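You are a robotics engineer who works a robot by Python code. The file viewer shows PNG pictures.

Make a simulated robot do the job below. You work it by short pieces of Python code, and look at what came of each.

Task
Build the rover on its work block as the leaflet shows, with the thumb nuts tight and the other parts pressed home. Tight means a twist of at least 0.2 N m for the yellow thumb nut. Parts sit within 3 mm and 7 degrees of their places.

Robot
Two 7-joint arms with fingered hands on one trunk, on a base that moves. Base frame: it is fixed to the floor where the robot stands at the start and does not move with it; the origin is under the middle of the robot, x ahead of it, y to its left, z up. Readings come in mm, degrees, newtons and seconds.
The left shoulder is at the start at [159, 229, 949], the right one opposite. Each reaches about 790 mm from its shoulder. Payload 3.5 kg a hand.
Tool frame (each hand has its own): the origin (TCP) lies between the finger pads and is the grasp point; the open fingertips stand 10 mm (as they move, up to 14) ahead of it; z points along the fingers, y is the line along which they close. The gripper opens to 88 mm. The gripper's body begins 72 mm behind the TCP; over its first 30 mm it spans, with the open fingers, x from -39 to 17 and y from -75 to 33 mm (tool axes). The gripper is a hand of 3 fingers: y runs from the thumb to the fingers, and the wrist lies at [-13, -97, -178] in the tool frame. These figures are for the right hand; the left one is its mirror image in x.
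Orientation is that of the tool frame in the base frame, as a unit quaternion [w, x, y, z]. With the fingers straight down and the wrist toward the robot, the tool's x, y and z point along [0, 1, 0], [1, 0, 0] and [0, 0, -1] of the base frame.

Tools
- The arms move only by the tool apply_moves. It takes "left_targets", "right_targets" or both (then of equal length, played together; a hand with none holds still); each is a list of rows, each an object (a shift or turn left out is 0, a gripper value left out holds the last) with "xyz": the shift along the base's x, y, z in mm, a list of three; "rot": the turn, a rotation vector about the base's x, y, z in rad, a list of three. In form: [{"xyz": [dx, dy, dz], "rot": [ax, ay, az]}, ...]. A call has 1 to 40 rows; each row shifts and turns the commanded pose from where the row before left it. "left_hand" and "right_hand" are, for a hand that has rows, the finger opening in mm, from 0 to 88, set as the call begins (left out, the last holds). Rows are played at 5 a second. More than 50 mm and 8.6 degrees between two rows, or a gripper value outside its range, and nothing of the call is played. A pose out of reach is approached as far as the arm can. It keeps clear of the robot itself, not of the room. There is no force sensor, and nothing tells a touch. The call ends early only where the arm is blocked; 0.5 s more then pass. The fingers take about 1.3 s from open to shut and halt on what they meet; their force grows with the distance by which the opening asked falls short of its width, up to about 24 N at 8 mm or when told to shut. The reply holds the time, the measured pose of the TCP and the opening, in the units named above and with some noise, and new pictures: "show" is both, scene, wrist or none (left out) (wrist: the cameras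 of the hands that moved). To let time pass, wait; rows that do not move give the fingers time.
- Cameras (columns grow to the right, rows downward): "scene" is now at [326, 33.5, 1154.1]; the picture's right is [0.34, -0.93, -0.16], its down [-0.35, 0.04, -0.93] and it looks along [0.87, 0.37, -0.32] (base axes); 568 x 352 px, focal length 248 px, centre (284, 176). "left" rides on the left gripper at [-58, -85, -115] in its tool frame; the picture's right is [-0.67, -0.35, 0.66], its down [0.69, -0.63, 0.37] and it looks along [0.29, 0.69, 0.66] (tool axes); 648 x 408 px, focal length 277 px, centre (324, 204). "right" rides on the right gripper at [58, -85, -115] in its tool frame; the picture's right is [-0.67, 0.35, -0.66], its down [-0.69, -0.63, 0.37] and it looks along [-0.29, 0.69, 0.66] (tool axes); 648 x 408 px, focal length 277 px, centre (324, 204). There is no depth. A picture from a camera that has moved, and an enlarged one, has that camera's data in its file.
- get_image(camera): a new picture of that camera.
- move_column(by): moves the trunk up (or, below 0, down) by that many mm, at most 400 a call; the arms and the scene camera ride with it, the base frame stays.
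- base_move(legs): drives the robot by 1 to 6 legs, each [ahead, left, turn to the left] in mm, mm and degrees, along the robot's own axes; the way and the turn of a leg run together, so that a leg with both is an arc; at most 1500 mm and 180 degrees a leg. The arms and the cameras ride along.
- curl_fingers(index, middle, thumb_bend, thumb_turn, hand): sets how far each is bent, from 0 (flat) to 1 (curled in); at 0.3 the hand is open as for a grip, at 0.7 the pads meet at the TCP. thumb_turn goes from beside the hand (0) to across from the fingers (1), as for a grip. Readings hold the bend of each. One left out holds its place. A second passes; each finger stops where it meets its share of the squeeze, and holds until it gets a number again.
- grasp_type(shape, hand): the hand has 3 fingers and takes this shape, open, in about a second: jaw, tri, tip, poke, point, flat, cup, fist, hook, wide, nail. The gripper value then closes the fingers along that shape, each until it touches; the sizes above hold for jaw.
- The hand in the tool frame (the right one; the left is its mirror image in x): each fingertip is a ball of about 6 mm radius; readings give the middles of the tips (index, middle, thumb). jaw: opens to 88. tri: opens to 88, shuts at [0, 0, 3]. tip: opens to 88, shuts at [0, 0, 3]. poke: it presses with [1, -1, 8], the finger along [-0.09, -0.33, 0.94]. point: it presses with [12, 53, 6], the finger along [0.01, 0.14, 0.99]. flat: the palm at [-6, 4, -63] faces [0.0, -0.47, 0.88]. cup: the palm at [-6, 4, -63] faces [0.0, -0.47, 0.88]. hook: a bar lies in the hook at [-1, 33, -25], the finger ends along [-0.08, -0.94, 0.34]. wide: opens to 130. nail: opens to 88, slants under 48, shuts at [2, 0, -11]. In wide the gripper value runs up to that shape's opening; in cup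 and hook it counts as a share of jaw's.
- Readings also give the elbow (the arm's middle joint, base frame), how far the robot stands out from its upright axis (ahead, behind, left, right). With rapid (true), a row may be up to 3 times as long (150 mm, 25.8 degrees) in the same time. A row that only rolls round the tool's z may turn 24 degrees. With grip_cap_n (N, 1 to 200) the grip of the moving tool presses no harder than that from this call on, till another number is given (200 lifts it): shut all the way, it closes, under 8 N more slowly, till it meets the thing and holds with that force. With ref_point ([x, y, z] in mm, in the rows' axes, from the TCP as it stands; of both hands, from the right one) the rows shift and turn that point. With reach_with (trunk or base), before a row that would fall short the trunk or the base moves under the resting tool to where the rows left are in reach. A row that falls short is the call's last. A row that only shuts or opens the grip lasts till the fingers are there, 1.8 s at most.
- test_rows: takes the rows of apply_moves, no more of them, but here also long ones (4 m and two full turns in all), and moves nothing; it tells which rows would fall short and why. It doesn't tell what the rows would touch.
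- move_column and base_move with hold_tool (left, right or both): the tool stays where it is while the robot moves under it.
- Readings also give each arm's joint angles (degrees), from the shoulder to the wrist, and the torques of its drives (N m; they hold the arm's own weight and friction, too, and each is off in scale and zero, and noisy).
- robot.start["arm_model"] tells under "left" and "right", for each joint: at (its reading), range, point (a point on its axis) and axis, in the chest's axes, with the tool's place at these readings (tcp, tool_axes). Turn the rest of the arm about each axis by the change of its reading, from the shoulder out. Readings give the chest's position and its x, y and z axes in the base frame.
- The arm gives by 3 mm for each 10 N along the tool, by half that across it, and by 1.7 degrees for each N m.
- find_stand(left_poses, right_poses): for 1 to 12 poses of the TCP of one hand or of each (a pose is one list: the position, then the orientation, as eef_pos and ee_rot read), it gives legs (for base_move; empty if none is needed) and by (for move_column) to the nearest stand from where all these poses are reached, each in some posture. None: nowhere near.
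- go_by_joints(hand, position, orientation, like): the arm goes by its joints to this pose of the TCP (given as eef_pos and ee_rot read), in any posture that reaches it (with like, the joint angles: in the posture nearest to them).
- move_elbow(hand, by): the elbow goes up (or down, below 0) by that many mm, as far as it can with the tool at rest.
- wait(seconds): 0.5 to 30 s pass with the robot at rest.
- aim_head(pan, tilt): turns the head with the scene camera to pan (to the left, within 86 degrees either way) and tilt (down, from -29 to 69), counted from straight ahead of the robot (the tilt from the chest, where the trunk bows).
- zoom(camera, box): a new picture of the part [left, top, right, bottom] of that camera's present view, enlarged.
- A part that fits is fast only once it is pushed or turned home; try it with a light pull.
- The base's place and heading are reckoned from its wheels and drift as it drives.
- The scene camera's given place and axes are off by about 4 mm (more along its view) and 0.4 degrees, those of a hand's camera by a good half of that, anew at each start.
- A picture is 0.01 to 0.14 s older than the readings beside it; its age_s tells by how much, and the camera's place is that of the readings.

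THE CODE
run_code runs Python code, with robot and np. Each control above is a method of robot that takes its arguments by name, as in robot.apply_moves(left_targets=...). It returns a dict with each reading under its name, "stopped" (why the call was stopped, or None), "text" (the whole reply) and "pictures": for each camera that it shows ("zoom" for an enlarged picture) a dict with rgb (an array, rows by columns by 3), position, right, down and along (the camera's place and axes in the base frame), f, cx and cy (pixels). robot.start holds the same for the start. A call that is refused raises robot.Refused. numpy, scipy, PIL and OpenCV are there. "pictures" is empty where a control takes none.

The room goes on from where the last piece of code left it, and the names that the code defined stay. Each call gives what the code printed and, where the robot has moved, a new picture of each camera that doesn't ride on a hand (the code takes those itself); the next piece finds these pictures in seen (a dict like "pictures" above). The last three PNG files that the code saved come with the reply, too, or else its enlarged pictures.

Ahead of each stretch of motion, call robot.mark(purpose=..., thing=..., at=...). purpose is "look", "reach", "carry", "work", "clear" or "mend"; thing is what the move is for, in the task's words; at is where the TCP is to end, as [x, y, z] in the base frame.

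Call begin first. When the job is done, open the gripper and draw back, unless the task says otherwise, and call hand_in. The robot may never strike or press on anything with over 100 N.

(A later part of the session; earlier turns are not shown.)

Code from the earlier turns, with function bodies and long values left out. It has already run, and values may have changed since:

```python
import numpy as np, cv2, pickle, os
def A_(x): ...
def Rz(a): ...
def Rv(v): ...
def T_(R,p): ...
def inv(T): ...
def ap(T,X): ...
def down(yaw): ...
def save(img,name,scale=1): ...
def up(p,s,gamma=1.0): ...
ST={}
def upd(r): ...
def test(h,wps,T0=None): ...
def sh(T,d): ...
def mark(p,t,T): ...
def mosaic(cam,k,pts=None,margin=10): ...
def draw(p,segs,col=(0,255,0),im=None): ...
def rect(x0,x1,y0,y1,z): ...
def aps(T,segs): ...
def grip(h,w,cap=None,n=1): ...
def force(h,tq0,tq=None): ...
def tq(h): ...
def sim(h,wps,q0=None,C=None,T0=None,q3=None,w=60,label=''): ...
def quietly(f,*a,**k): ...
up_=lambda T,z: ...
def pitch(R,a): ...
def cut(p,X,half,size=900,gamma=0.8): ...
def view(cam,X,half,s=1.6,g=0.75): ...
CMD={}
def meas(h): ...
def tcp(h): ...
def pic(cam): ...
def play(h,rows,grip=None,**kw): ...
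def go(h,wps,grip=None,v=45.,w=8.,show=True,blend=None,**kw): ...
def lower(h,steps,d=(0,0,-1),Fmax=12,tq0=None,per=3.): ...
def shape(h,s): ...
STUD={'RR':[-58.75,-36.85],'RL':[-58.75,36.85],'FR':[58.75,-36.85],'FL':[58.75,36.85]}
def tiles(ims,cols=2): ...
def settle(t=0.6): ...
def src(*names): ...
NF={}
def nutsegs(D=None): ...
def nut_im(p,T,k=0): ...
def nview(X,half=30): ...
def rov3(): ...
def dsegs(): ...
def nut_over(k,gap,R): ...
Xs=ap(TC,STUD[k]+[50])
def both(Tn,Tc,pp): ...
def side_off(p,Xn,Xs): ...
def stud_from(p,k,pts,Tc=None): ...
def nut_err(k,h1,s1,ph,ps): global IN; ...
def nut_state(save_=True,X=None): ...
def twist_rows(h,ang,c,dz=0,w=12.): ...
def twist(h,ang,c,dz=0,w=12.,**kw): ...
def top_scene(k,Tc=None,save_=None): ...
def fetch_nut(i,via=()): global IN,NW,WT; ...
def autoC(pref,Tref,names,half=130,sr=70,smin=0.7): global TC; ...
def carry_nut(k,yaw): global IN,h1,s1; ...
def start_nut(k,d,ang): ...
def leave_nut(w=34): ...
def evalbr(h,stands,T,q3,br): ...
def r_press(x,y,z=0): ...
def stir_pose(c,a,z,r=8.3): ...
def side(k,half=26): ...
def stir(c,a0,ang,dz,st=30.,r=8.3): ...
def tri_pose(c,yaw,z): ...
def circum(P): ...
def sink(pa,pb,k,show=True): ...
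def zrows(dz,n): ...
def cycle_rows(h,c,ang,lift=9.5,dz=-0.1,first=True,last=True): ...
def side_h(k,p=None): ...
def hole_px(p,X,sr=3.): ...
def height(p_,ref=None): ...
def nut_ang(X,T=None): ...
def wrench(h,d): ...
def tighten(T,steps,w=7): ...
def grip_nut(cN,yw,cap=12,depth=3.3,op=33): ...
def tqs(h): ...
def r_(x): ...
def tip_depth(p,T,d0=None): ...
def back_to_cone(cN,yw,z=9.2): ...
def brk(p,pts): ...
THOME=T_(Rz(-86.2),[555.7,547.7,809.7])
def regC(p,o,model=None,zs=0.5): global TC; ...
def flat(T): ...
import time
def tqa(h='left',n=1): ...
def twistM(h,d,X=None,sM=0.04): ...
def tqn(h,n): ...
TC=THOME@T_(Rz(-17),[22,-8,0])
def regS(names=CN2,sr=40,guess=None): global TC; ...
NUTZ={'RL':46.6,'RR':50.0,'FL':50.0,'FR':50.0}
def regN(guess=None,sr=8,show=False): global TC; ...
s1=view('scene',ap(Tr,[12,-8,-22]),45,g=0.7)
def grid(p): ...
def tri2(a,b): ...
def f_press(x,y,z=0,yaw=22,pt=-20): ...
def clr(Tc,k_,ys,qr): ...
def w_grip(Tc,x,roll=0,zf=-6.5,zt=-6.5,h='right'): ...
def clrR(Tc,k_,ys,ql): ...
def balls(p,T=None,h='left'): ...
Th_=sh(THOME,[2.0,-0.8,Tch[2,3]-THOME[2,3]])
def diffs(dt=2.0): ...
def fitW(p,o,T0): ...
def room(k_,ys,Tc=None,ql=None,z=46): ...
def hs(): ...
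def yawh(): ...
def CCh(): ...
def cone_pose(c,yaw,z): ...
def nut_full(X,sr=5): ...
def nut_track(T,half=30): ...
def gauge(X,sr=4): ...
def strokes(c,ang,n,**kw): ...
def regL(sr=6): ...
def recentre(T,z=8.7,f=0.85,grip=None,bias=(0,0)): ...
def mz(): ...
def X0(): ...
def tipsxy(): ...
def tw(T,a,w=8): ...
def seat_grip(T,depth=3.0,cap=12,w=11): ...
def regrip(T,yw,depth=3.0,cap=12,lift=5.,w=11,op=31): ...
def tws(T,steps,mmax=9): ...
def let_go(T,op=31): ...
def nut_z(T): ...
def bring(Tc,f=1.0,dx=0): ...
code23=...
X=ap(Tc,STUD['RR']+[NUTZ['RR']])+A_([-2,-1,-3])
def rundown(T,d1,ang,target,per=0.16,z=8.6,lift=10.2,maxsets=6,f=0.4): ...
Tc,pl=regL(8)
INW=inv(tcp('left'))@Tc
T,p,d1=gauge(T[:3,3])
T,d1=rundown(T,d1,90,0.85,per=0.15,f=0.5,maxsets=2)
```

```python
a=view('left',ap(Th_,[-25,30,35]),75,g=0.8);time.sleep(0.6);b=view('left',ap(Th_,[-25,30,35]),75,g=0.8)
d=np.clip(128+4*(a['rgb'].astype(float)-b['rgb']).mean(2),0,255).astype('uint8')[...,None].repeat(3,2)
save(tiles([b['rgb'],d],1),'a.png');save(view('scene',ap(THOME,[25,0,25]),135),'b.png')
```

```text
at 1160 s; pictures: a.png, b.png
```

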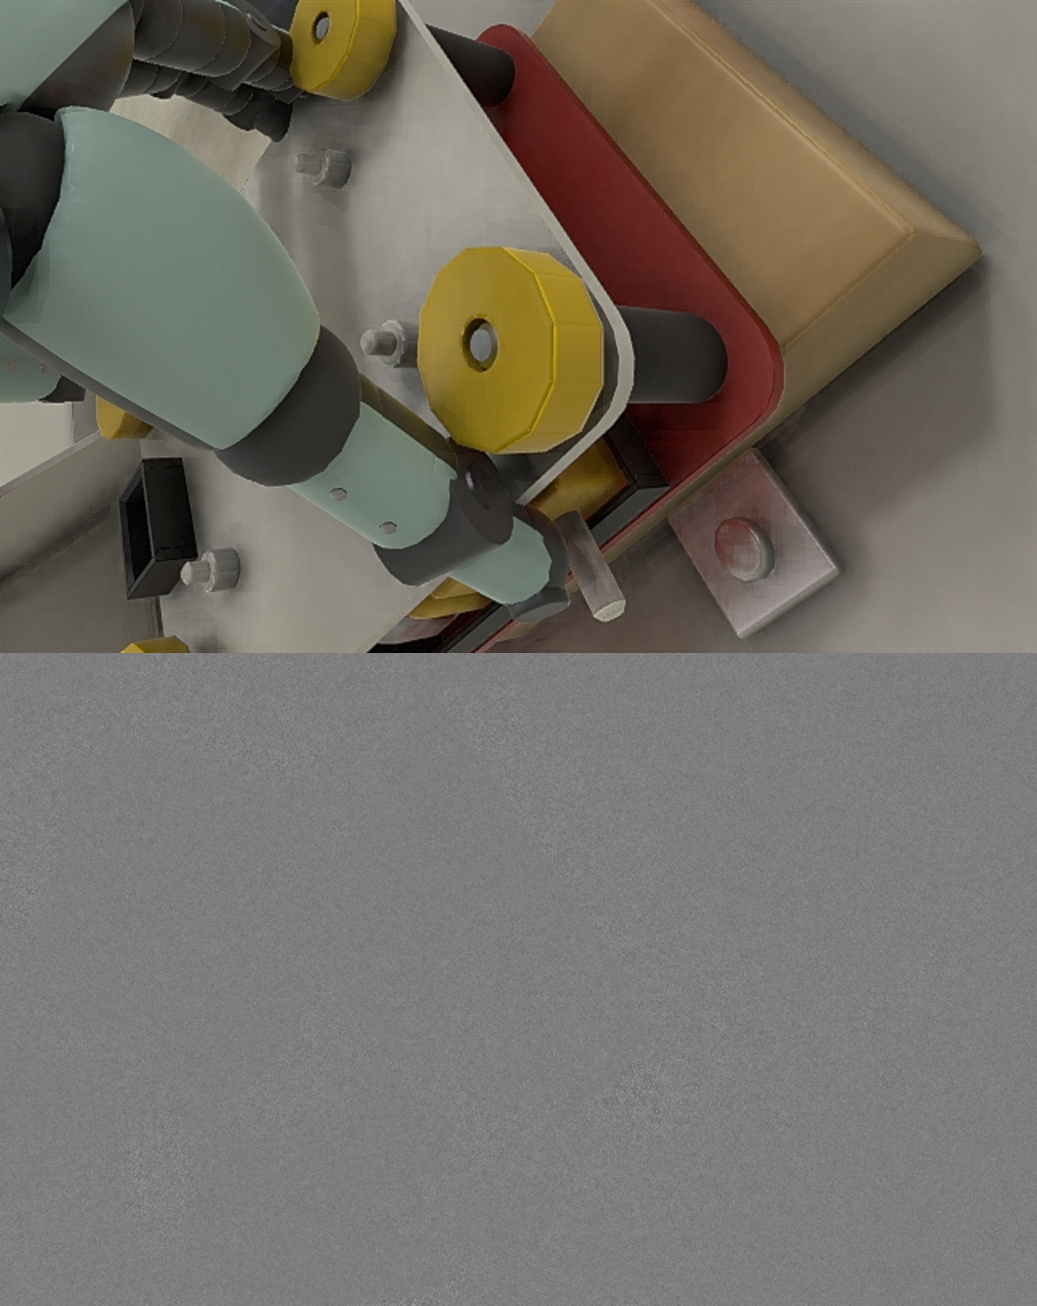

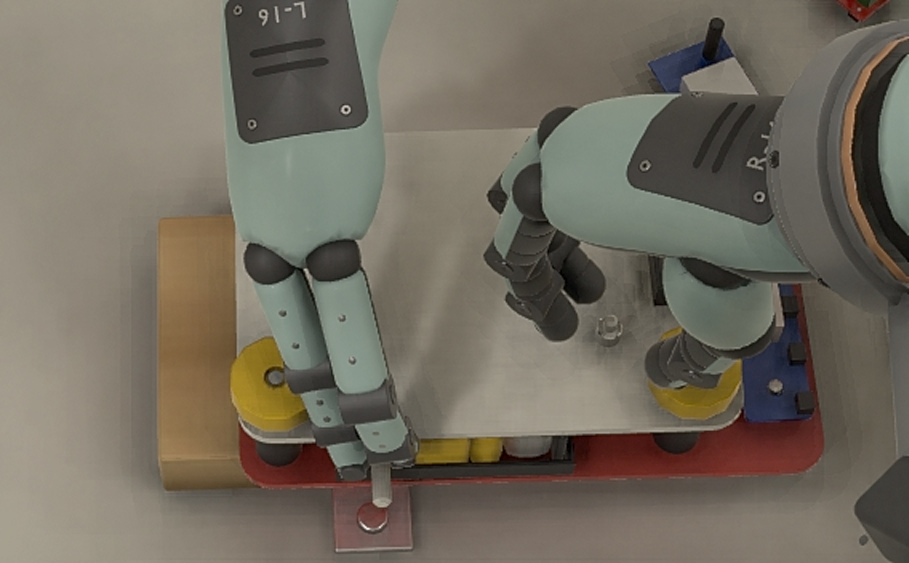

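```python
INW=inv(tcp('left'))@Th_@T_(np.eye(3),[31,0,0.6]);Tc,pl=regL(7);INW=inv(tcp('left'))@Tc;print(ap(inv(INW),A_(ST['left_fingertips'])).round(1));save(draw(pl,aps(Tc,dsegs())+balls(pl)),'a.png')
```

```text
C [558.37 515.14 809.72] [  0.4   -0.12 -86.2 ] sd [1.98 2.91 1.3  0.99 1.26 0.88] 
 rms 0.02 [('l0.nRR', 0.02), ('l0.nRL', 0.01)] cam dev [0.]
['nRR', 'nRL']
 offset [31.73 -1.44  0.46] rot [ 0.4  -0.12 -0.  ]
[[-38.1 -54.   28.9]
 [-23.7 -51.1  29.5]
 [-32.3  53.7  27.8]]
at 1160 s; pictures: a.png
```

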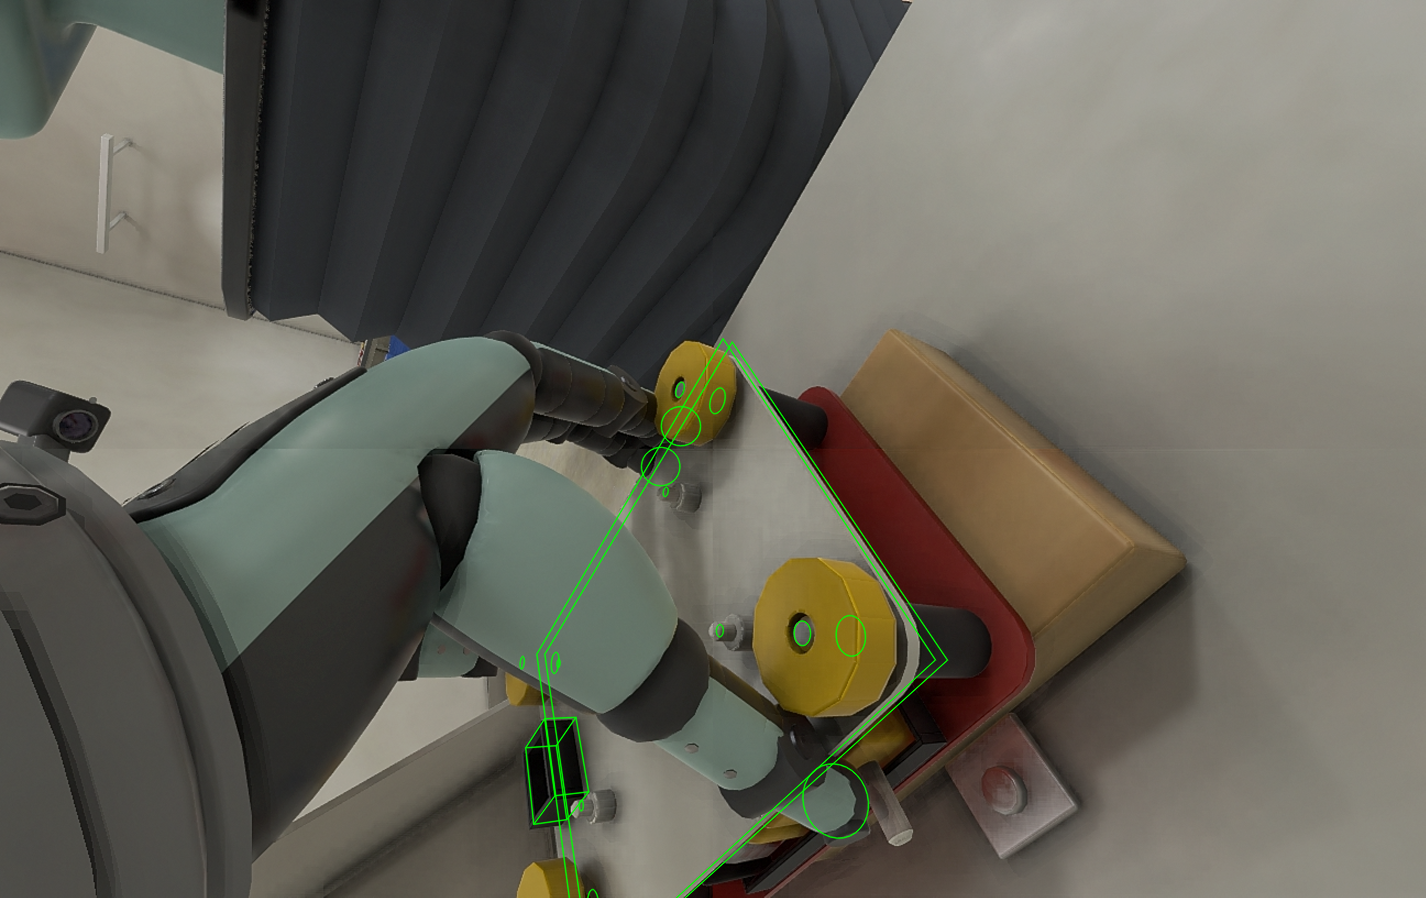

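```python
Rr=pitch(down(22),-20);Trp=T_(Rr,[470,505,900]);mark('clear','yellow thumb nut',Trp)
go('right',[(up_(tcp('right'),10),8),Trp],v=20,blend=0);shape('right','poke')
Te=sh(tcp('left'),(Th_[:3,3]-Tc[:3,3])*A_([1,1,0])+Th_[:3,0]*-2.0);mark('mend','chassis',Te)
go('left',[Te],v=7,blend=0);quietly(grip,'left',118,200);settle(0.4)
Tc,pl=regL(8);print(ap(inv(Tc)@tcp('left'),A_(ST['left_fingertips'])).round(1));save(draw(pl,aps(Tc,dsegs())+balls(pl)),'a.png')
NUTZ['RR']=47.0
try: ps=regN(THOME,show=True);save(draw(ps,aps(TC,dsegs())),'b.png')
except Exception as e: print(e)
```

```text
right at [470. 505. 900.] e [ 1.7 -0.1  3.5] [-0.3  0.1  0.2] w 20.2 q [ 28.  23. -69. 122.  14. -75.  68.] elb [202. 188. 990.] t 1162.6
poke [[1.4, 2.2, 3.1], [-6.2, -2.8, -34.7], [11.8, 0.8, -32.4]]
left at [553.  582.5 839.3] e [-1.6  1.4 -0.4] [ 0.3  0.7 -0.5] w 89.6 q [ 61.  53. -87.  88. -80.  76.  28.] elb [ 552.  847. 1167.] t 1166.1
C [555.69 548.19 810.02] [  0.21   0.21 -86.59] sd [2.01 2.98 1.31 0.98 1.27 0.9 ] 
 rms 0.02 [('l0.nRR', 0.02), ('l0.nRL', 0.01)] cam dev [0.]
['nRR', 'nRL']
 offset [-1.42 -1.92  0.75] rot [ 0.21  0.21 -0.39]
[[-40.2 -64.1  36.6]
 [-26.7 -65.2  39.5]
 [-37.4  64.5  35.1]]
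RR 2.4 0.0 [-2.9 -5.8  0. ]
RL 1.7 0.0 [ 7.  -2.7  0. ]
FR 0.5 0.0 [ 3.6 -5.9  0. ]
FL 6.1 1.0 [-1.8  3.2  0. ]
nuts not found
at 1167 s; pictures: scene, a.png
```

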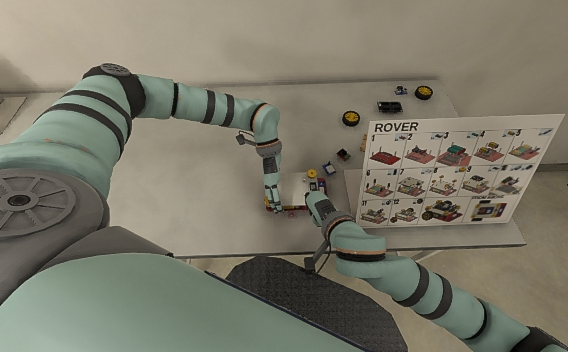

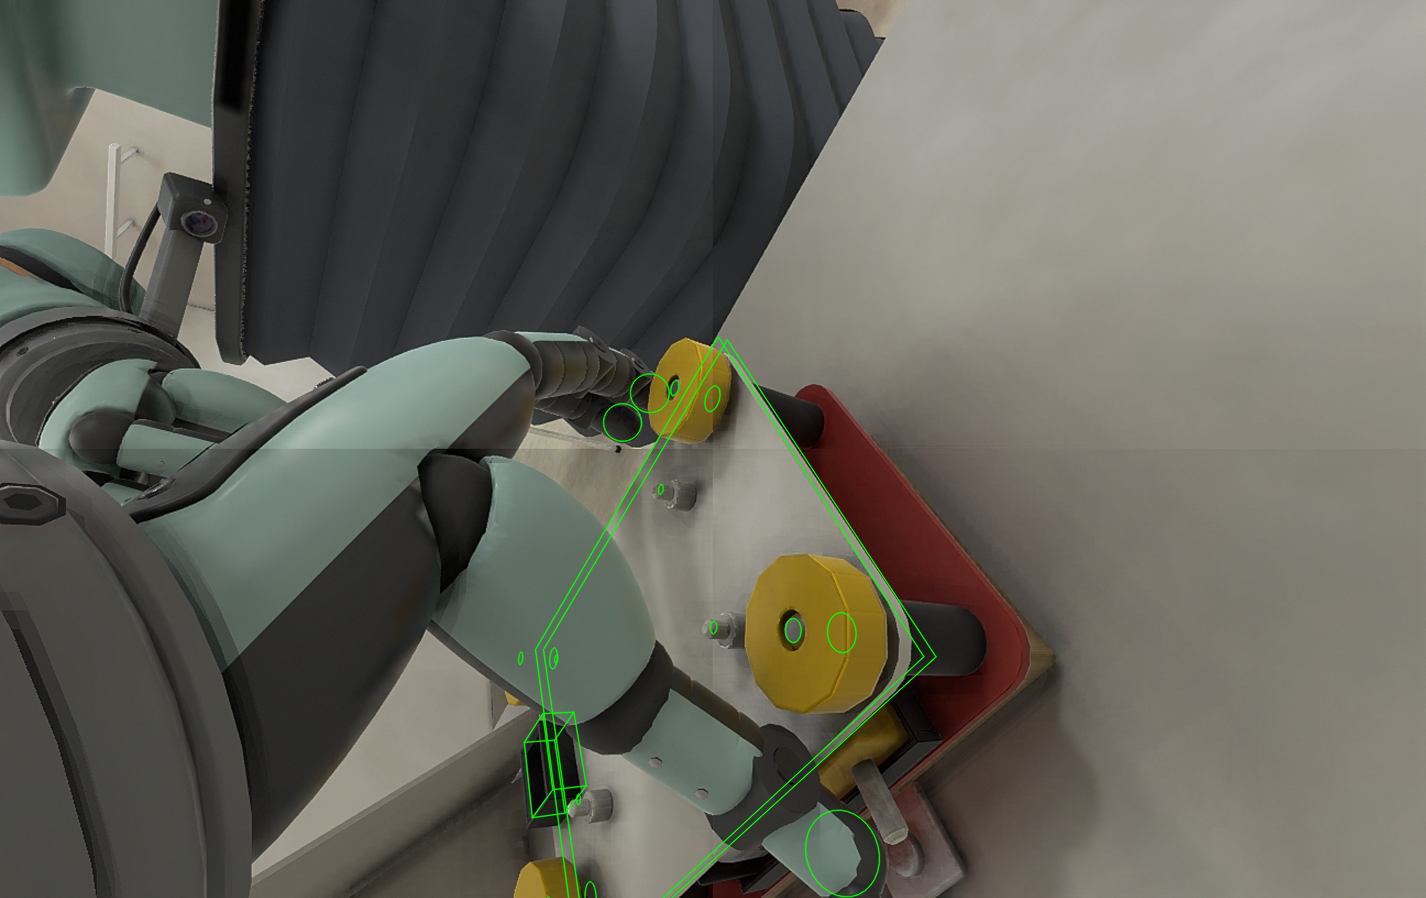

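```python
H='left';CMD['right']=meas('right');T0_=tcp('left');mark('clear','deck',up_(T0_,50))
go('left',[up_(T0_,48)],v=16,blend=0,show=False);shape('left','jaw')
ps=regN(THOME,show=True);k='RR';X=ap(TC,STUD[k]+[NUTZ[k]])+A_([1,-2,-0.5]);mark('reach','yellow thumb nut',X)
R=down(-140);Tg=T_(R,X-A_([0,0,3.3])-R@A_([1.8,-0.3,2.7]));Tr=r_press(10,-22)
t=test('left',[up_(Tg,35),up_(Tg,14),Tg,T_(down(-205),Tg[:3,3])])
go('left',[up_(Tg,35),(up_(Tg,14),8)],grip=33,v=22,blend=0)
qr=quietly(sim,'right',[Tr],w=0);clr(TC,'RR',(-135,-170,-205),qr)
mark('work','deck',Tr);t=test('right',[up_(Tr,30),up_(Tr,3.5)])
go('right',[up_(Tr,32),(up_(Tr,12),10),(up_(Tr,3.5),5)],v=25,blend=0);tqr=tq('right')
lower('right',[3,1.5,1.5,1.2,1.2,1.2],Fmax=5.7,tq0=tqr,per=2);settle();print(ST['right_fingertips'])
T,p,d1=gauge(X,6);save(nut_im(p,T),'a.png')
```

```text
jaw [[-4.7, 48.1, 3.5], [8.8, 51.7, 2.6], [-1.7, -51.1, 0.9]]
RR 6.0 1.0 [-2.4  3.4  0. ]
RL 2.1 0.0 [ 0.1 -8.8  0. ]
FR 0.4 0.0 [ 3.4 -8.   0. ]
FL 6.2 1.0 [-1.6  3.1  0. ]
C [553.58 550.79 809.81] [ -0.01  -0.02 -86.17] sd [0.7  0.84 0.51 0.1  0.1  0.22] 
 rms 0.74 [('s0.dkrR', 1.59), ('s0.dkfL', 0.62), ('s0.nRR', 0.4)] cam dev [0.06]
['nRR', 'nFL', 'pL', 'dkrL', 'dkfL', 'dkrR'] chassis vs home [-3.23 -1.91] 0.03
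every row is in reach
left fingertips at the last pose, as now bent (base frame): [[469.0, 632.0, 852.0], [460.0, 620.0, 852.0], [557.0, 586.0, 852.0]]
left at [512.5 606.2 869.7] e [-1.9  1.2 -1.4] [-0.7  0.7 -0.2] w 32.2 q [ 57.  65. -85. 109. -83.  57.  81.] elb [ 530.  904. 1187.] t 1172.2
    RR ['-135: m36 r27', '-170: m45 r24', '-205: m48 r6']
every row is in reach
right fingertips at the last pose, as now bent (base frame): [[528.0, 538.0, 852.0], [514.0, 523.0, 891.0], [512.0, 535.0, 885.0]]
right at [526.8 536.  854.8] e [ 1.6  0.2 -0.5] [ 0.1 -0.3 -0.2] w 0.0 q [ 32.  14. -70. 102.   7. -62.  68.] elb [238. 226. 990.] t 1174.1
 cmd 3.0 lag -0.2 F [ 0.3  0.3 -0.9] w 0.0
 cmd 4.5 lag 0.5 F [ 1.3  1.  -3.5] w 0.0
 cmd 6.0 lag 1.7 F [ 2.1  1.4 -7.6] w 0.0
[[2.0, 0.1, 3.1], [-6.9, -3.4, -39.6], [5.0, -2.8, -34.5]]
tip depth 0.28 (100) yaw 4.6 fit 38 off [  3.3  -0.  -11.8] t 1175.7
at 1176 s; pictures: scene, a.png
```

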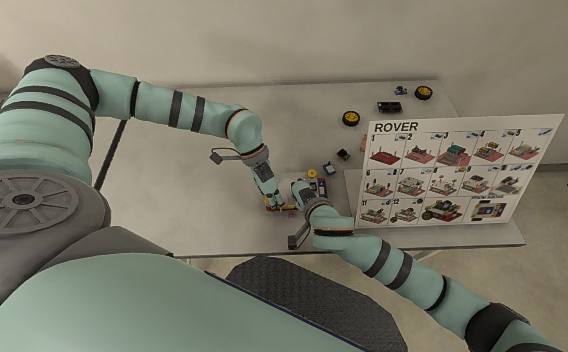

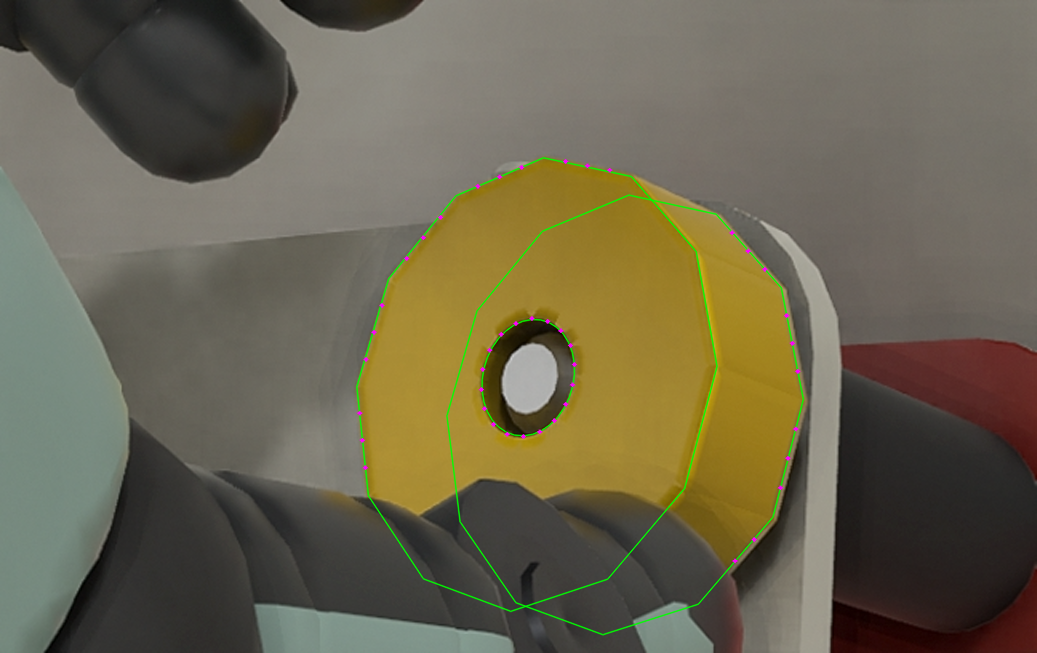

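```python
code23=code23.replace("quietly(grip,H,w,cap,n=3);settle(0.4);T,p=nut_z(T)","quietly(grip,H,w,cap);T,p=nut_z(T)").replace("cap=200,w=15)","cap=12,w=0)").replace("cap=200,lift=6.,w=15","cap=12,lift=6.,w=0").replace("depth=4.2","depth=3.4").replace("else 1.6","else 1.8").replace("quietly(grip,H,op,200)","quietly(grip,H,op,12)").replace("op=31","op=33")
code23=code23.replace("if NF['score']<17 or abs(x[0]-x0)>2.6: save(nut_im(p,T),'a.png');raise RuntimeError('bad grip')","if NF['score']<17 or abs(x[0]-x0)>2.4 or x[2]>1.3 or not 15.5<ST[H+'_gripper_width']<23: save(nut_im(p,T),'a.png');bail('bad grip')")
code23=code23.replace("if NF['score']<17 or abs(x[0]-X0())>2.8 or ST[H+'_fingertips'][2][0]<-6 or NF['m']>mmax or x[2]>1.2: print('stop');break","if NF['score']<15 or ST[H+'_gripper_width']<14: save(nut_im(p,T),'a.png');bail('lost')\n        if abs(x[0]-X0())>2.3 or ST[H+'_fingertips'][2][0]<-5 or NF['m']>mmax or x[2]>1.2: print('stop');break")
code23+='''
def bail(why):
    o='right' if H=='left' else 'left'
    upd(robot.apply_moves(**{H+'_targets':zrows(16,3),o+'_targets':zrows(12,3),H+'_hand':36.}));CMD[H]=up_(CMD[H],16);CMD[o]=up_(CMD[o],12);raise RuntimeError(why)
'''
open('lib23.py','w').write(code23);exec(code23);mark('work','yellow thumb nut',T[:3,3])
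T,p=regrip(T,-126)
T,p=tws(T,[22,21,21]);save(nut_im(p,T),'a.png');T,p=let_go(T);print(force('right',tqr).round(1))
```

```text
Traceback (most recent call last):
  File "code406", line 10, in <module>
    T,p=regrip(T,-126)
        ~~~~~~^^^^^^^^
Refused: row 1 steps farther than a row can; nothing moved
at 1176 s; pictures: scene
```

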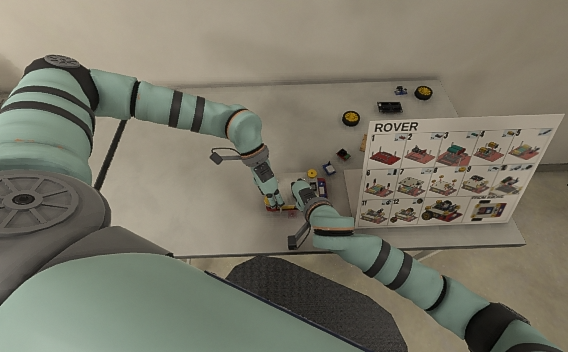

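```python
T0_=tcp('left');Rc=Rv(np.radians([-0.75,0.67,-0.15]));CMD['left']=T_(Rc@T0_[:3,:3],T0_[:3,3]+A_([-1.2,0.8,-0.9]))
go('left',[T_(down(-126),tcp('left')[:3,3]+A_([3,0,-2]))],v=3,w=7,blend=0);settle(0.3);T,p,d1=gauge(T[:3,3]+A_([-1.2,0.8,-0.9]),5)
T,p=seat_grip(T)
T,p=tws(T,[22,21,21]);save(nut_im(p,T),'a.png');T,p=let_go(T);print(force('right',tqr).round(1))
```

```text
left at [514.3 607.  866.8] e [-1.1  0.  -1.4] [ 0.2 -0.1 -0.1] w 32.2 q [ 55.  68. -84. 113. -87.  47. 100.] elb [ 523.  922. 1191.] t 1176.9
tip depth 0.24 (64) yaw 5.1 fit 41 off [ 0.3 -0.2 -8.5] t 1176.9
 corr [ -0.4  -0.4 -12.4] in tool [ 2.2 -1.9 -1.1] yaw 5.1 depth 0.28 m 0.106
Traceback (most recent call last):
  File "code407", line 3, in <module>
    T,p=seat_grip(T)
        ~~~~~~~~~^^^
RuntimeError: nut not seen 5
at 1182 s; pictures: scene, a.png
```

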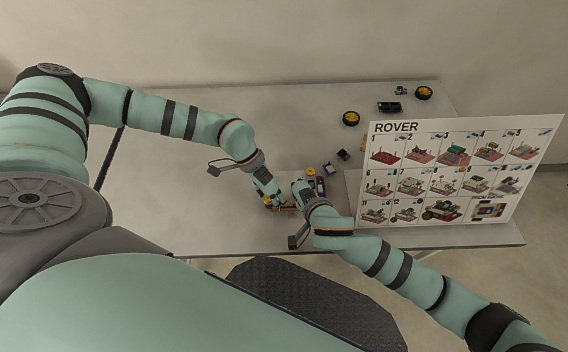

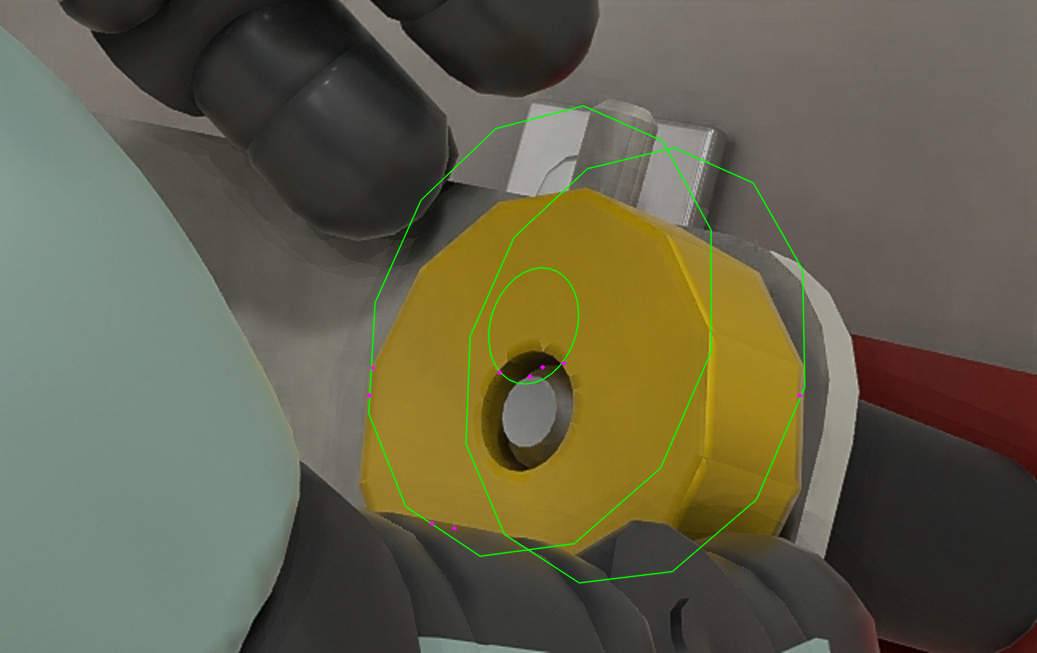

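```python
Xn=T[:3,3];a=view('left',Xn,45,g=0.9);time.sleep(0.5);b=view('left',Xn,45,g=0.9);dd=np.abs(cv2.GaussianBlur((a['rgb'].astype('float32')-b['rgb']).mean(2),(0,0),2));print(np.percentile(dd,99.5))
save(tiles([a['rgb'],b['rgb']],1),'a.png');save(view('scene',ap(THOME,[5,0,25]),120),'b.png')
print(force('right',tqr).round(1),ST['right_fingertips'],ST['t'])
if np.percentile(dd,99.5)>12:
    try: bail('moving')
    except Exception as e: print(e)
```

```text
24.616587
[ 2.   1.1 -7.5] [[2.0, 0.1, 3.1], [-6.9, -3.4, -39.6], [5.0, -2.8, -34.5]] 1181.0
moving
at 1190 s; pictures: scene, a.png, b.png
```

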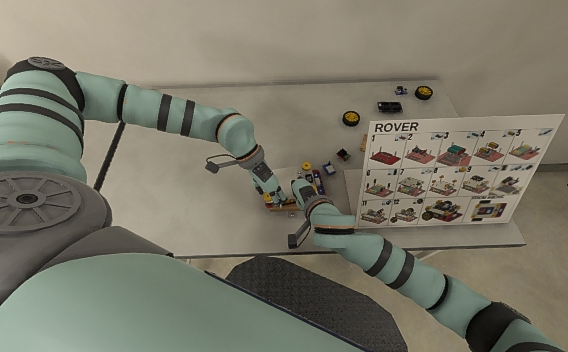

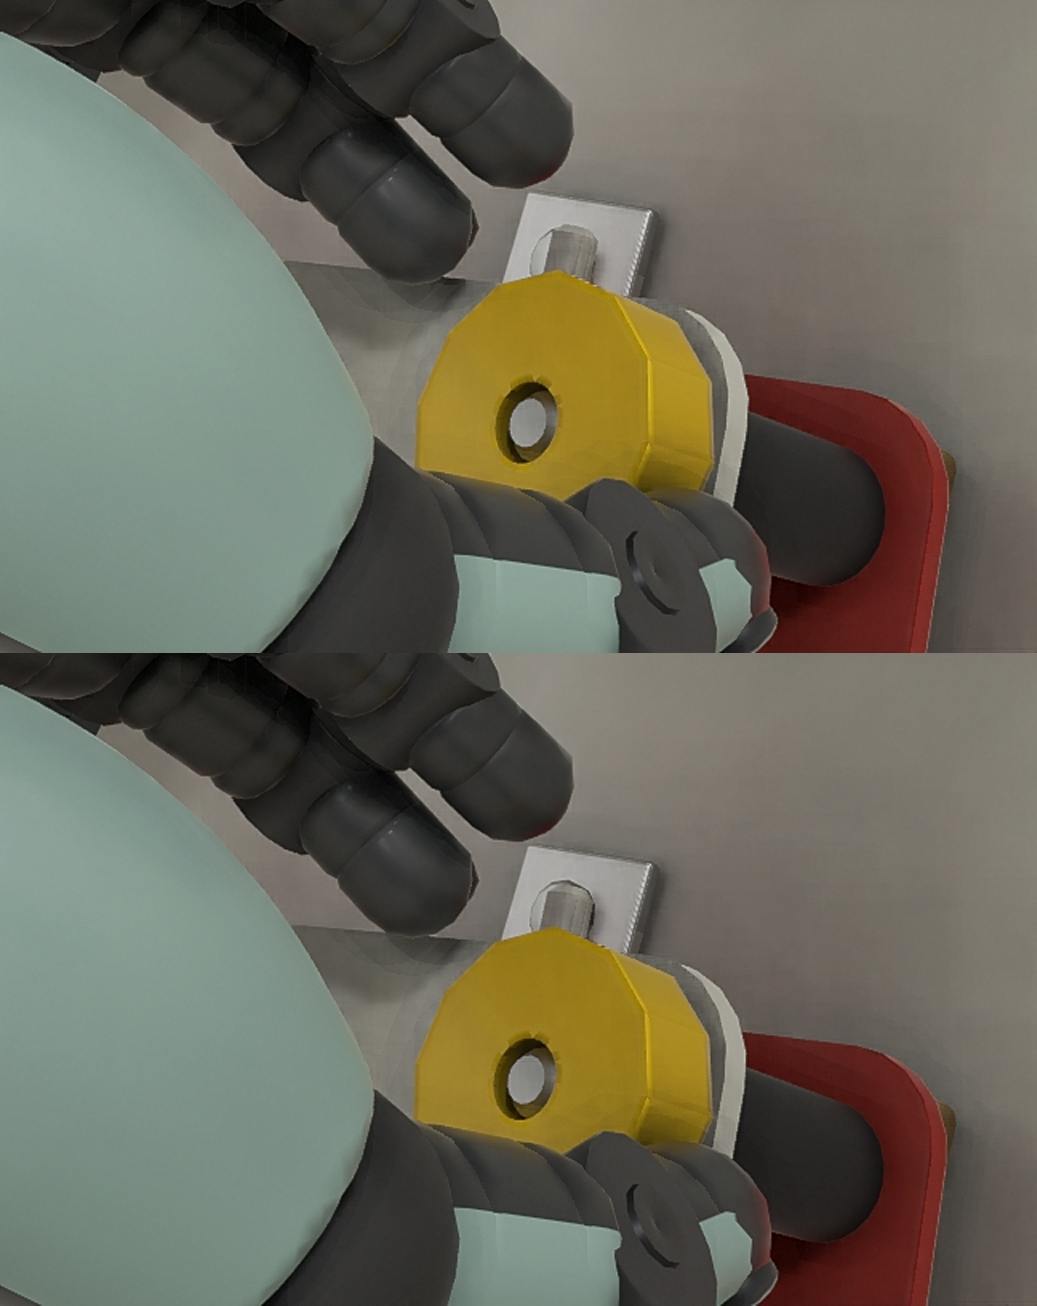

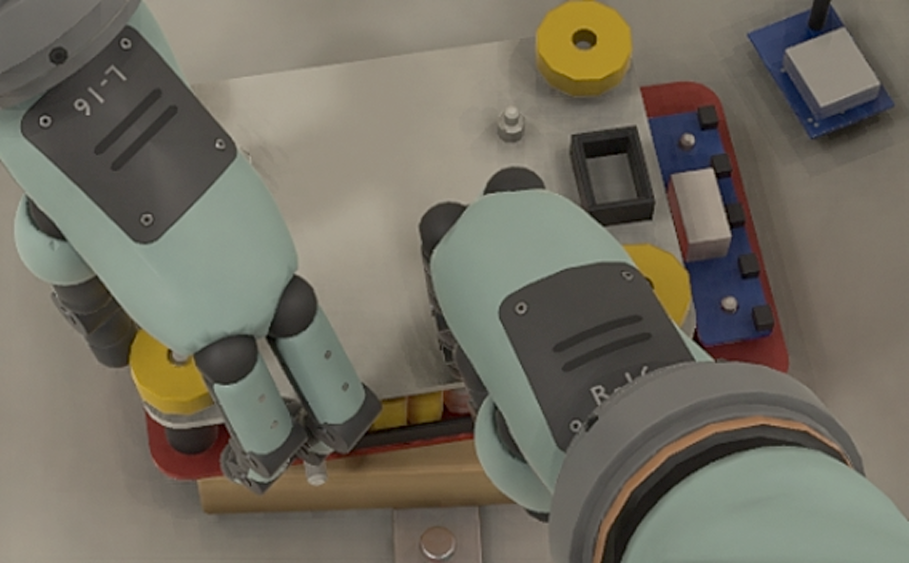

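```python
a=view('scene',ap(THOME,[5,10,25]),120);time.sleep(1.0);b=view('scene',ap(THOME,[5,10,25]),120);dd=np.abs(cv2.GaussianBlur((a['rgb'].astype('float32')-b['rgb']).mean(2),(0,0),2));print(np.percentile(dd,99.5))
save(draw(b,aps(THOME,dsegs())),'a.png');save(up(mosaic('right',2),1.1,0.8),'b.png');save(up(mosaic('left',2),1.1,0.8),'c.png')
```

```text
0.8572018
at 1190 s; pictures: a.png, b.png, c.png
```

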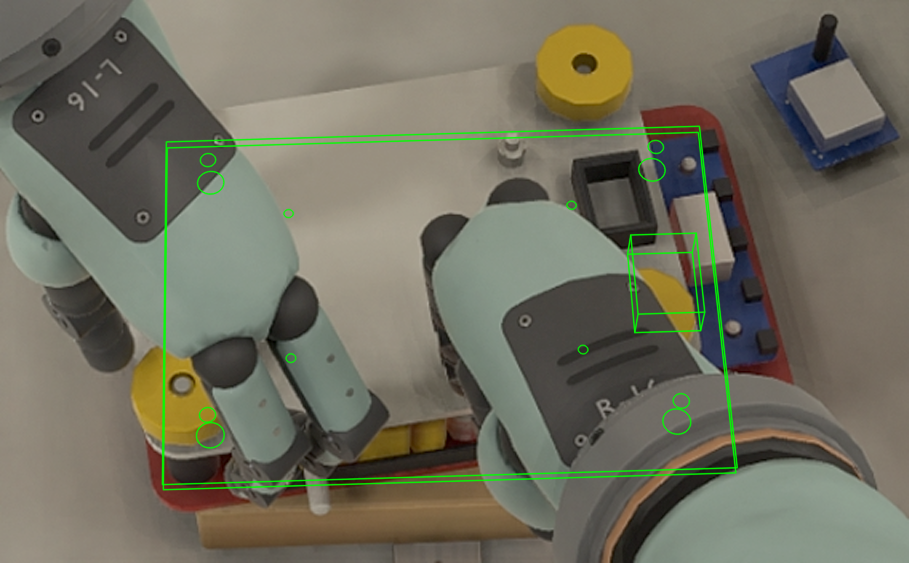

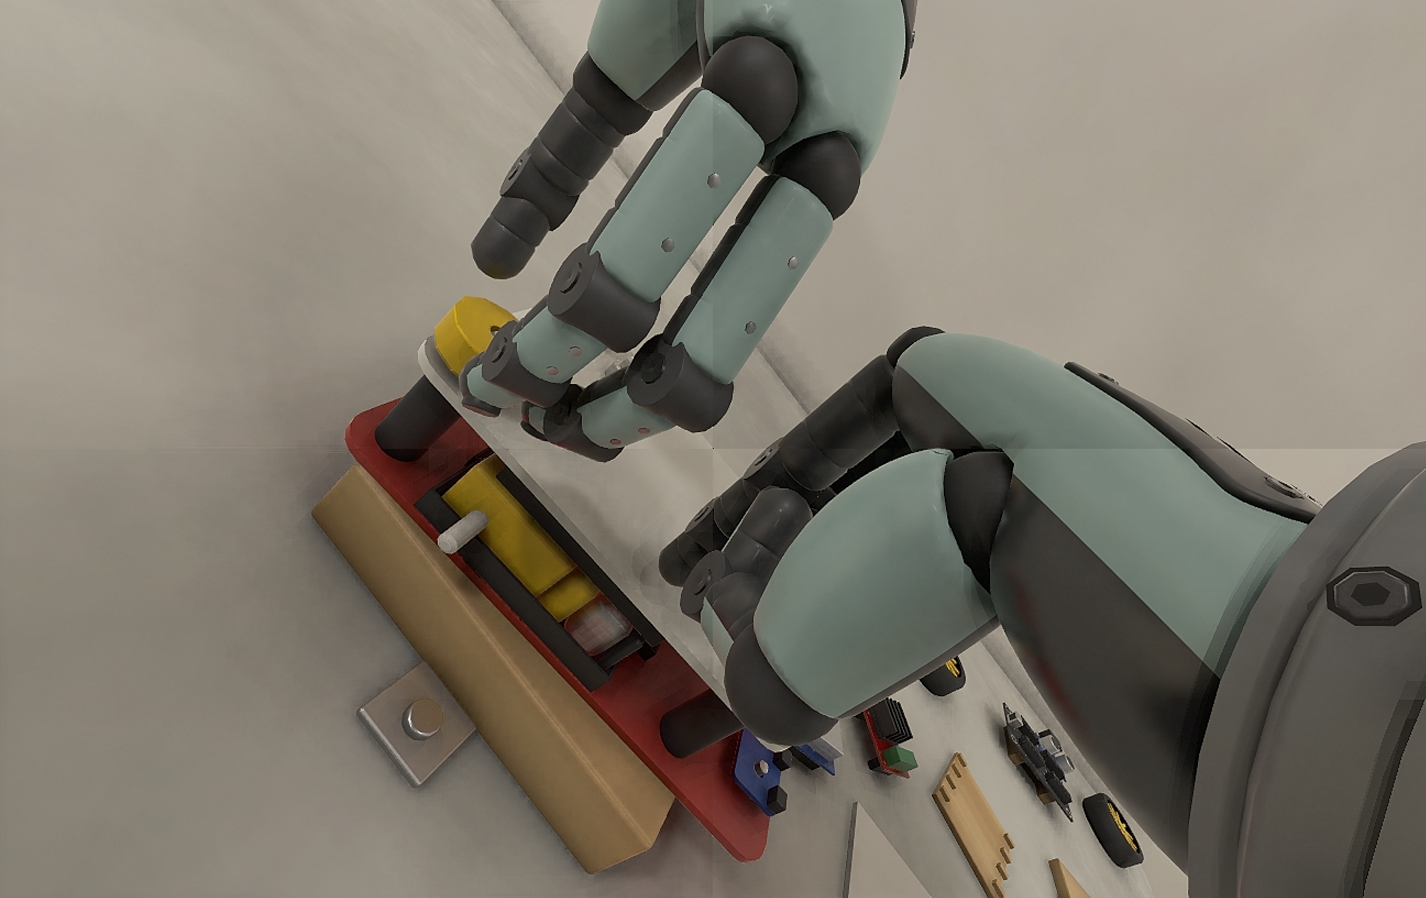

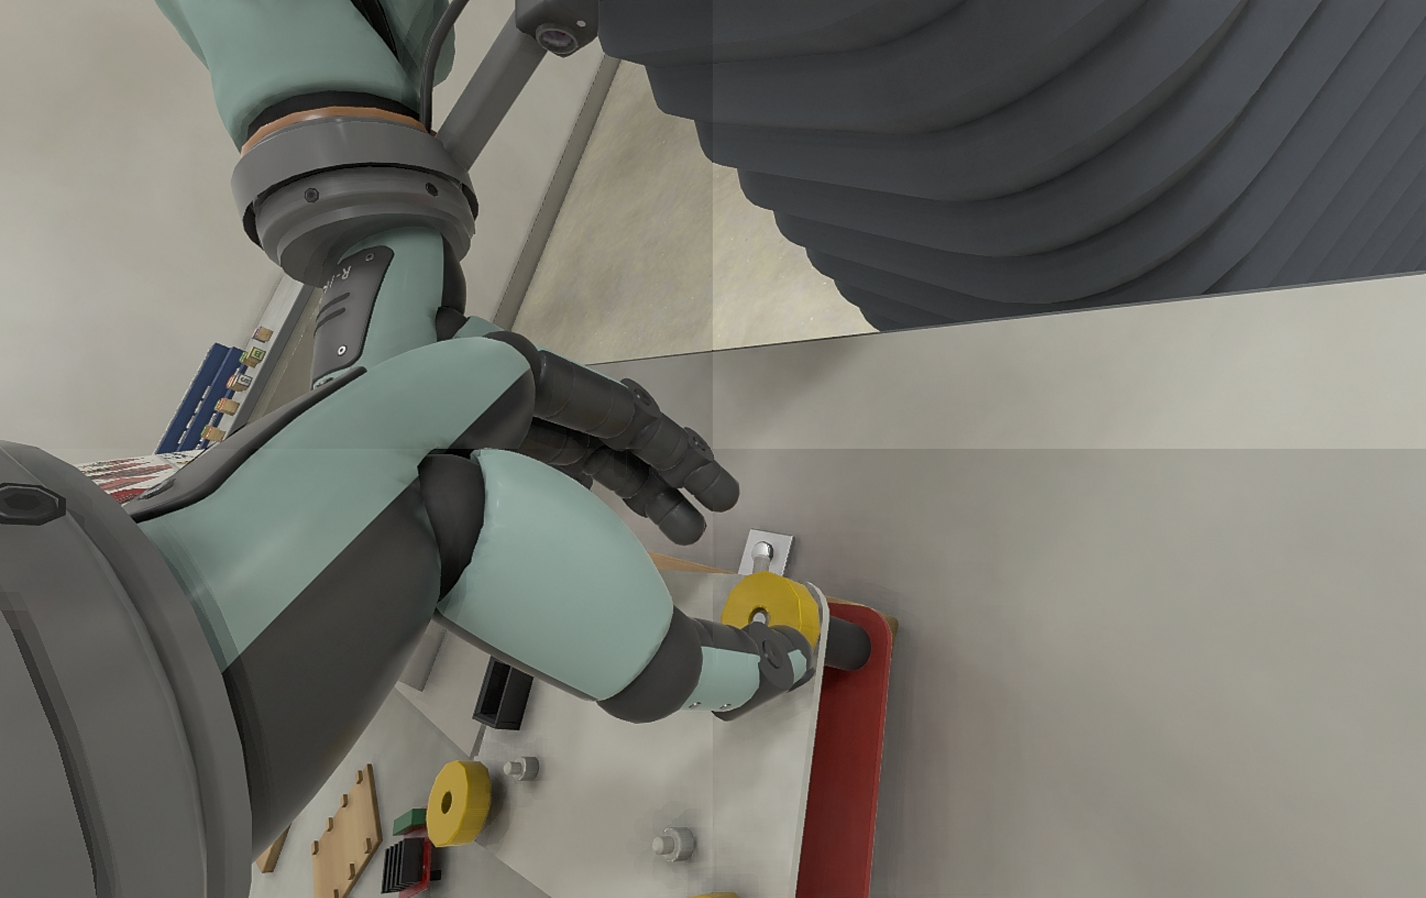

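```python
NUTZ['RR']=46.8;ps=regN(THOME@T_(Rz(6),[-12,15,0]),show=True)
Xs=ap(TC,[58.7,0,44.7]);s1=view('scene',Xs,48,g=0.6);s1=cut(s1,Xs,22,800,1.0)
inner=[A_(rect(52.5,64.9,-9.2,9.2,44.7))];save(draw(s1,aps(TC,dsegs()+inner)),'a.png');save(s1['rgb'],'b.png')
```

```text
RR 5.6 0.7916666666666666 [-1.  -1.5  0. ]
RL 1.2 0.0 [ 1.1 -0.5  0. ]
FR 1.3 0.3333333333333333 [ 6.4 -1.1  0. ]
Traceback (most recent call last):
  File "code410", line 1, in <module>
    NUTZ['RR']=46.8;ps=regN(THOME@T_(Rz(6),[-12,15,0]),show=True)
                       ~~~~^^^^^^^^^^^^^^^^^^^^^^^^^^^^^^^^^^^^^^
  File "code347", line 13, in regN
    if len(o)<2: raise RuntimeError('nuts not found')
                 ^^^^^^^^^^^^^^^^^^^^^^^^^^^^^^^^^^^^
RuntimeError: nuts not found
at 1190 s; pictures: 3019_zoom.png
```

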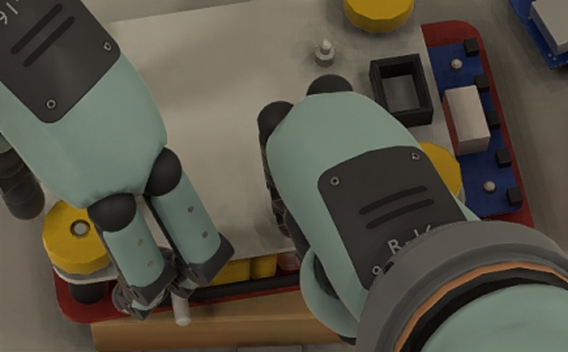

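```python
import time
upd(robot.wait(seconds=0.5))
print(ST.keys())
for h in('left','right'): print(h,tcp(h).round(2),ST[h+'_fingertips'],ST[h+'_joint angles'])
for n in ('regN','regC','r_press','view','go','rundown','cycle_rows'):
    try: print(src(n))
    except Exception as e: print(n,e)
```

```text
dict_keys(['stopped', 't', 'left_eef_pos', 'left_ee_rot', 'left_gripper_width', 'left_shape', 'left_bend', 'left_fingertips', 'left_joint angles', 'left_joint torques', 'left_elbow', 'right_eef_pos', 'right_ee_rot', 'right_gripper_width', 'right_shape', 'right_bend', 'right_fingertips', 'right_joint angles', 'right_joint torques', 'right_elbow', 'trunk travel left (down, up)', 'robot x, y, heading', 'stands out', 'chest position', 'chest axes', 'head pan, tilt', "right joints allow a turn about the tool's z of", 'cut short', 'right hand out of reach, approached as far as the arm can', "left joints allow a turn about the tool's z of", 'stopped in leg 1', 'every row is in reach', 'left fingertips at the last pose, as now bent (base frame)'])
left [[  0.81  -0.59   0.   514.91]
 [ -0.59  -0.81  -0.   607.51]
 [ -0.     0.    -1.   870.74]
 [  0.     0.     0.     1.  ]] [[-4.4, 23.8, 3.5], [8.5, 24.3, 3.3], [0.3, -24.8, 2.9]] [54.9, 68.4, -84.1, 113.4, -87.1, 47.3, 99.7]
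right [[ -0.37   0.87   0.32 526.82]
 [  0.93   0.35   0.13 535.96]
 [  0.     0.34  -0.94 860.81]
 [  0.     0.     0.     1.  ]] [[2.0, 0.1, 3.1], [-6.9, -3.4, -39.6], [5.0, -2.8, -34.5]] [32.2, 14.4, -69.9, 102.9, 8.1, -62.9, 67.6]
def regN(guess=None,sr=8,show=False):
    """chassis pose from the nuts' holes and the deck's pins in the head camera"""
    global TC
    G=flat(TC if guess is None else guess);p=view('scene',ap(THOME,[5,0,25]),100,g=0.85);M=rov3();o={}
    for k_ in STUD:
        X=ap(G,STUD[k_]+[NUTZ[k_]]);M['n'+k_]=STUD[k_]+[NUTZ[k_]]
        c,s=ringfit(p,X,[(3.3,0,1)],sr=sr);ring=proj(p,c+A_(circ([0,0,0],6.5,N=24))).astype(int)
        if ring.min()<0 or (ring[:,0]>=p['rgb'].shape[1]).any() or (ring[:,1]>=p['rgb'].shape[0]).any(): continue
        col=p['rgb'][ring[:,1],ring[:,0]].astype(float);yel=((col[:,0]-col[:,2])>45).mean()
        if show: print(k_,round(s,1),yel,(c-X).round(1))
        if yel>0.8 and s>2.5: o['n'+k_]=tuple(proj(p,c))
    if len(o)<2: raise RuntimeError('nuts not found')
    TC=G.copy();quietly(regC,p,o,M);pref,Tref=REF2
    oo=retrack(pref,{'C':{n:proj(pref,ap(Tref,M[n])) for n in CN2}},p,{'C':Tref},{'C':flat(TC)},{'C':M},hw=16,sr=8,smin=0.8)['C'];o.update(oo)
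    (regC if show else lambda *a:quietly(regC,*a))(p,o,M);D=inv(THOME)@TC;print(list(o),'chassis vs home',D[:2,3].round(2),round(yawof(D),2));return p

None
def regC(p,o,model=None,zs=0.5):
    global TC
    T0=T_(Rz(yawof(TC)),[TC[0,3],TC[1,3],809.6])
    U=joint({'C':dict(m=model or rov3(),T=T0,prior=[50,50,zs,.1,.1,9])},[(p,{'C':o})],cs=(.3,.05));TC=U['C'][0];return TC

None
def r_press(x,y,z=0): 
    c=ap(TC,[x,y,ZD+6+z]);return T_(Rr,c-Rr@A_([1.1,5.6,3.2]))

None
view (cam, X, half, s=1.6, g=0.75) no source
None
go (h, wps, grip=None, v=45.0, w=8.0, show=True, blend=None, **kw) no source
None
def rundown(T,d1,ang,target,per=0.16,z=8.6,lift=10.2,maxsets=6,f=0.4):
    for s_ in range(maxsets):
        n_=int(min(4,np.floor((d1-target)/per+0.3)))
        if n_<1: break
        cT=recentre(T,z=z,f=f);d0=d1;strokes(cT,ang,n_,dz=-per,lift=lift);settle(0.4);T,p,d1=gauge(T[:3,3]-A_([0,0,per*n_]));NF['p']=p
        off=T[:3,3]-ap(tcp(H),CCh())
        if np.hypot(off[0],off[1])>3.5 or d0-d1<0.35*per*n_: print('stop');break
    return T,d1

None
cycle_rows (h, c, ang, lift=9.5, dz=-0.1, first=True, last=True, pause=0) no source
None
at 1191 s; pictures: scene
```

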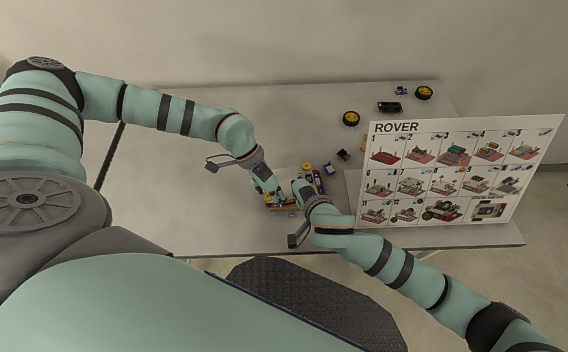

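```python
X=THOME[:3,3]+A_([-10,10,34])
ps=view('scene',X,130,g=0.9);pl=pic('left');pr=pic('right')
save(ps['rgb'],'a.png');save(pl['rgb'],'b.png');save(pr['rgb'],'c.png')
```

```text
at 1191 s; pictures: a.png, b.png, c.png
```

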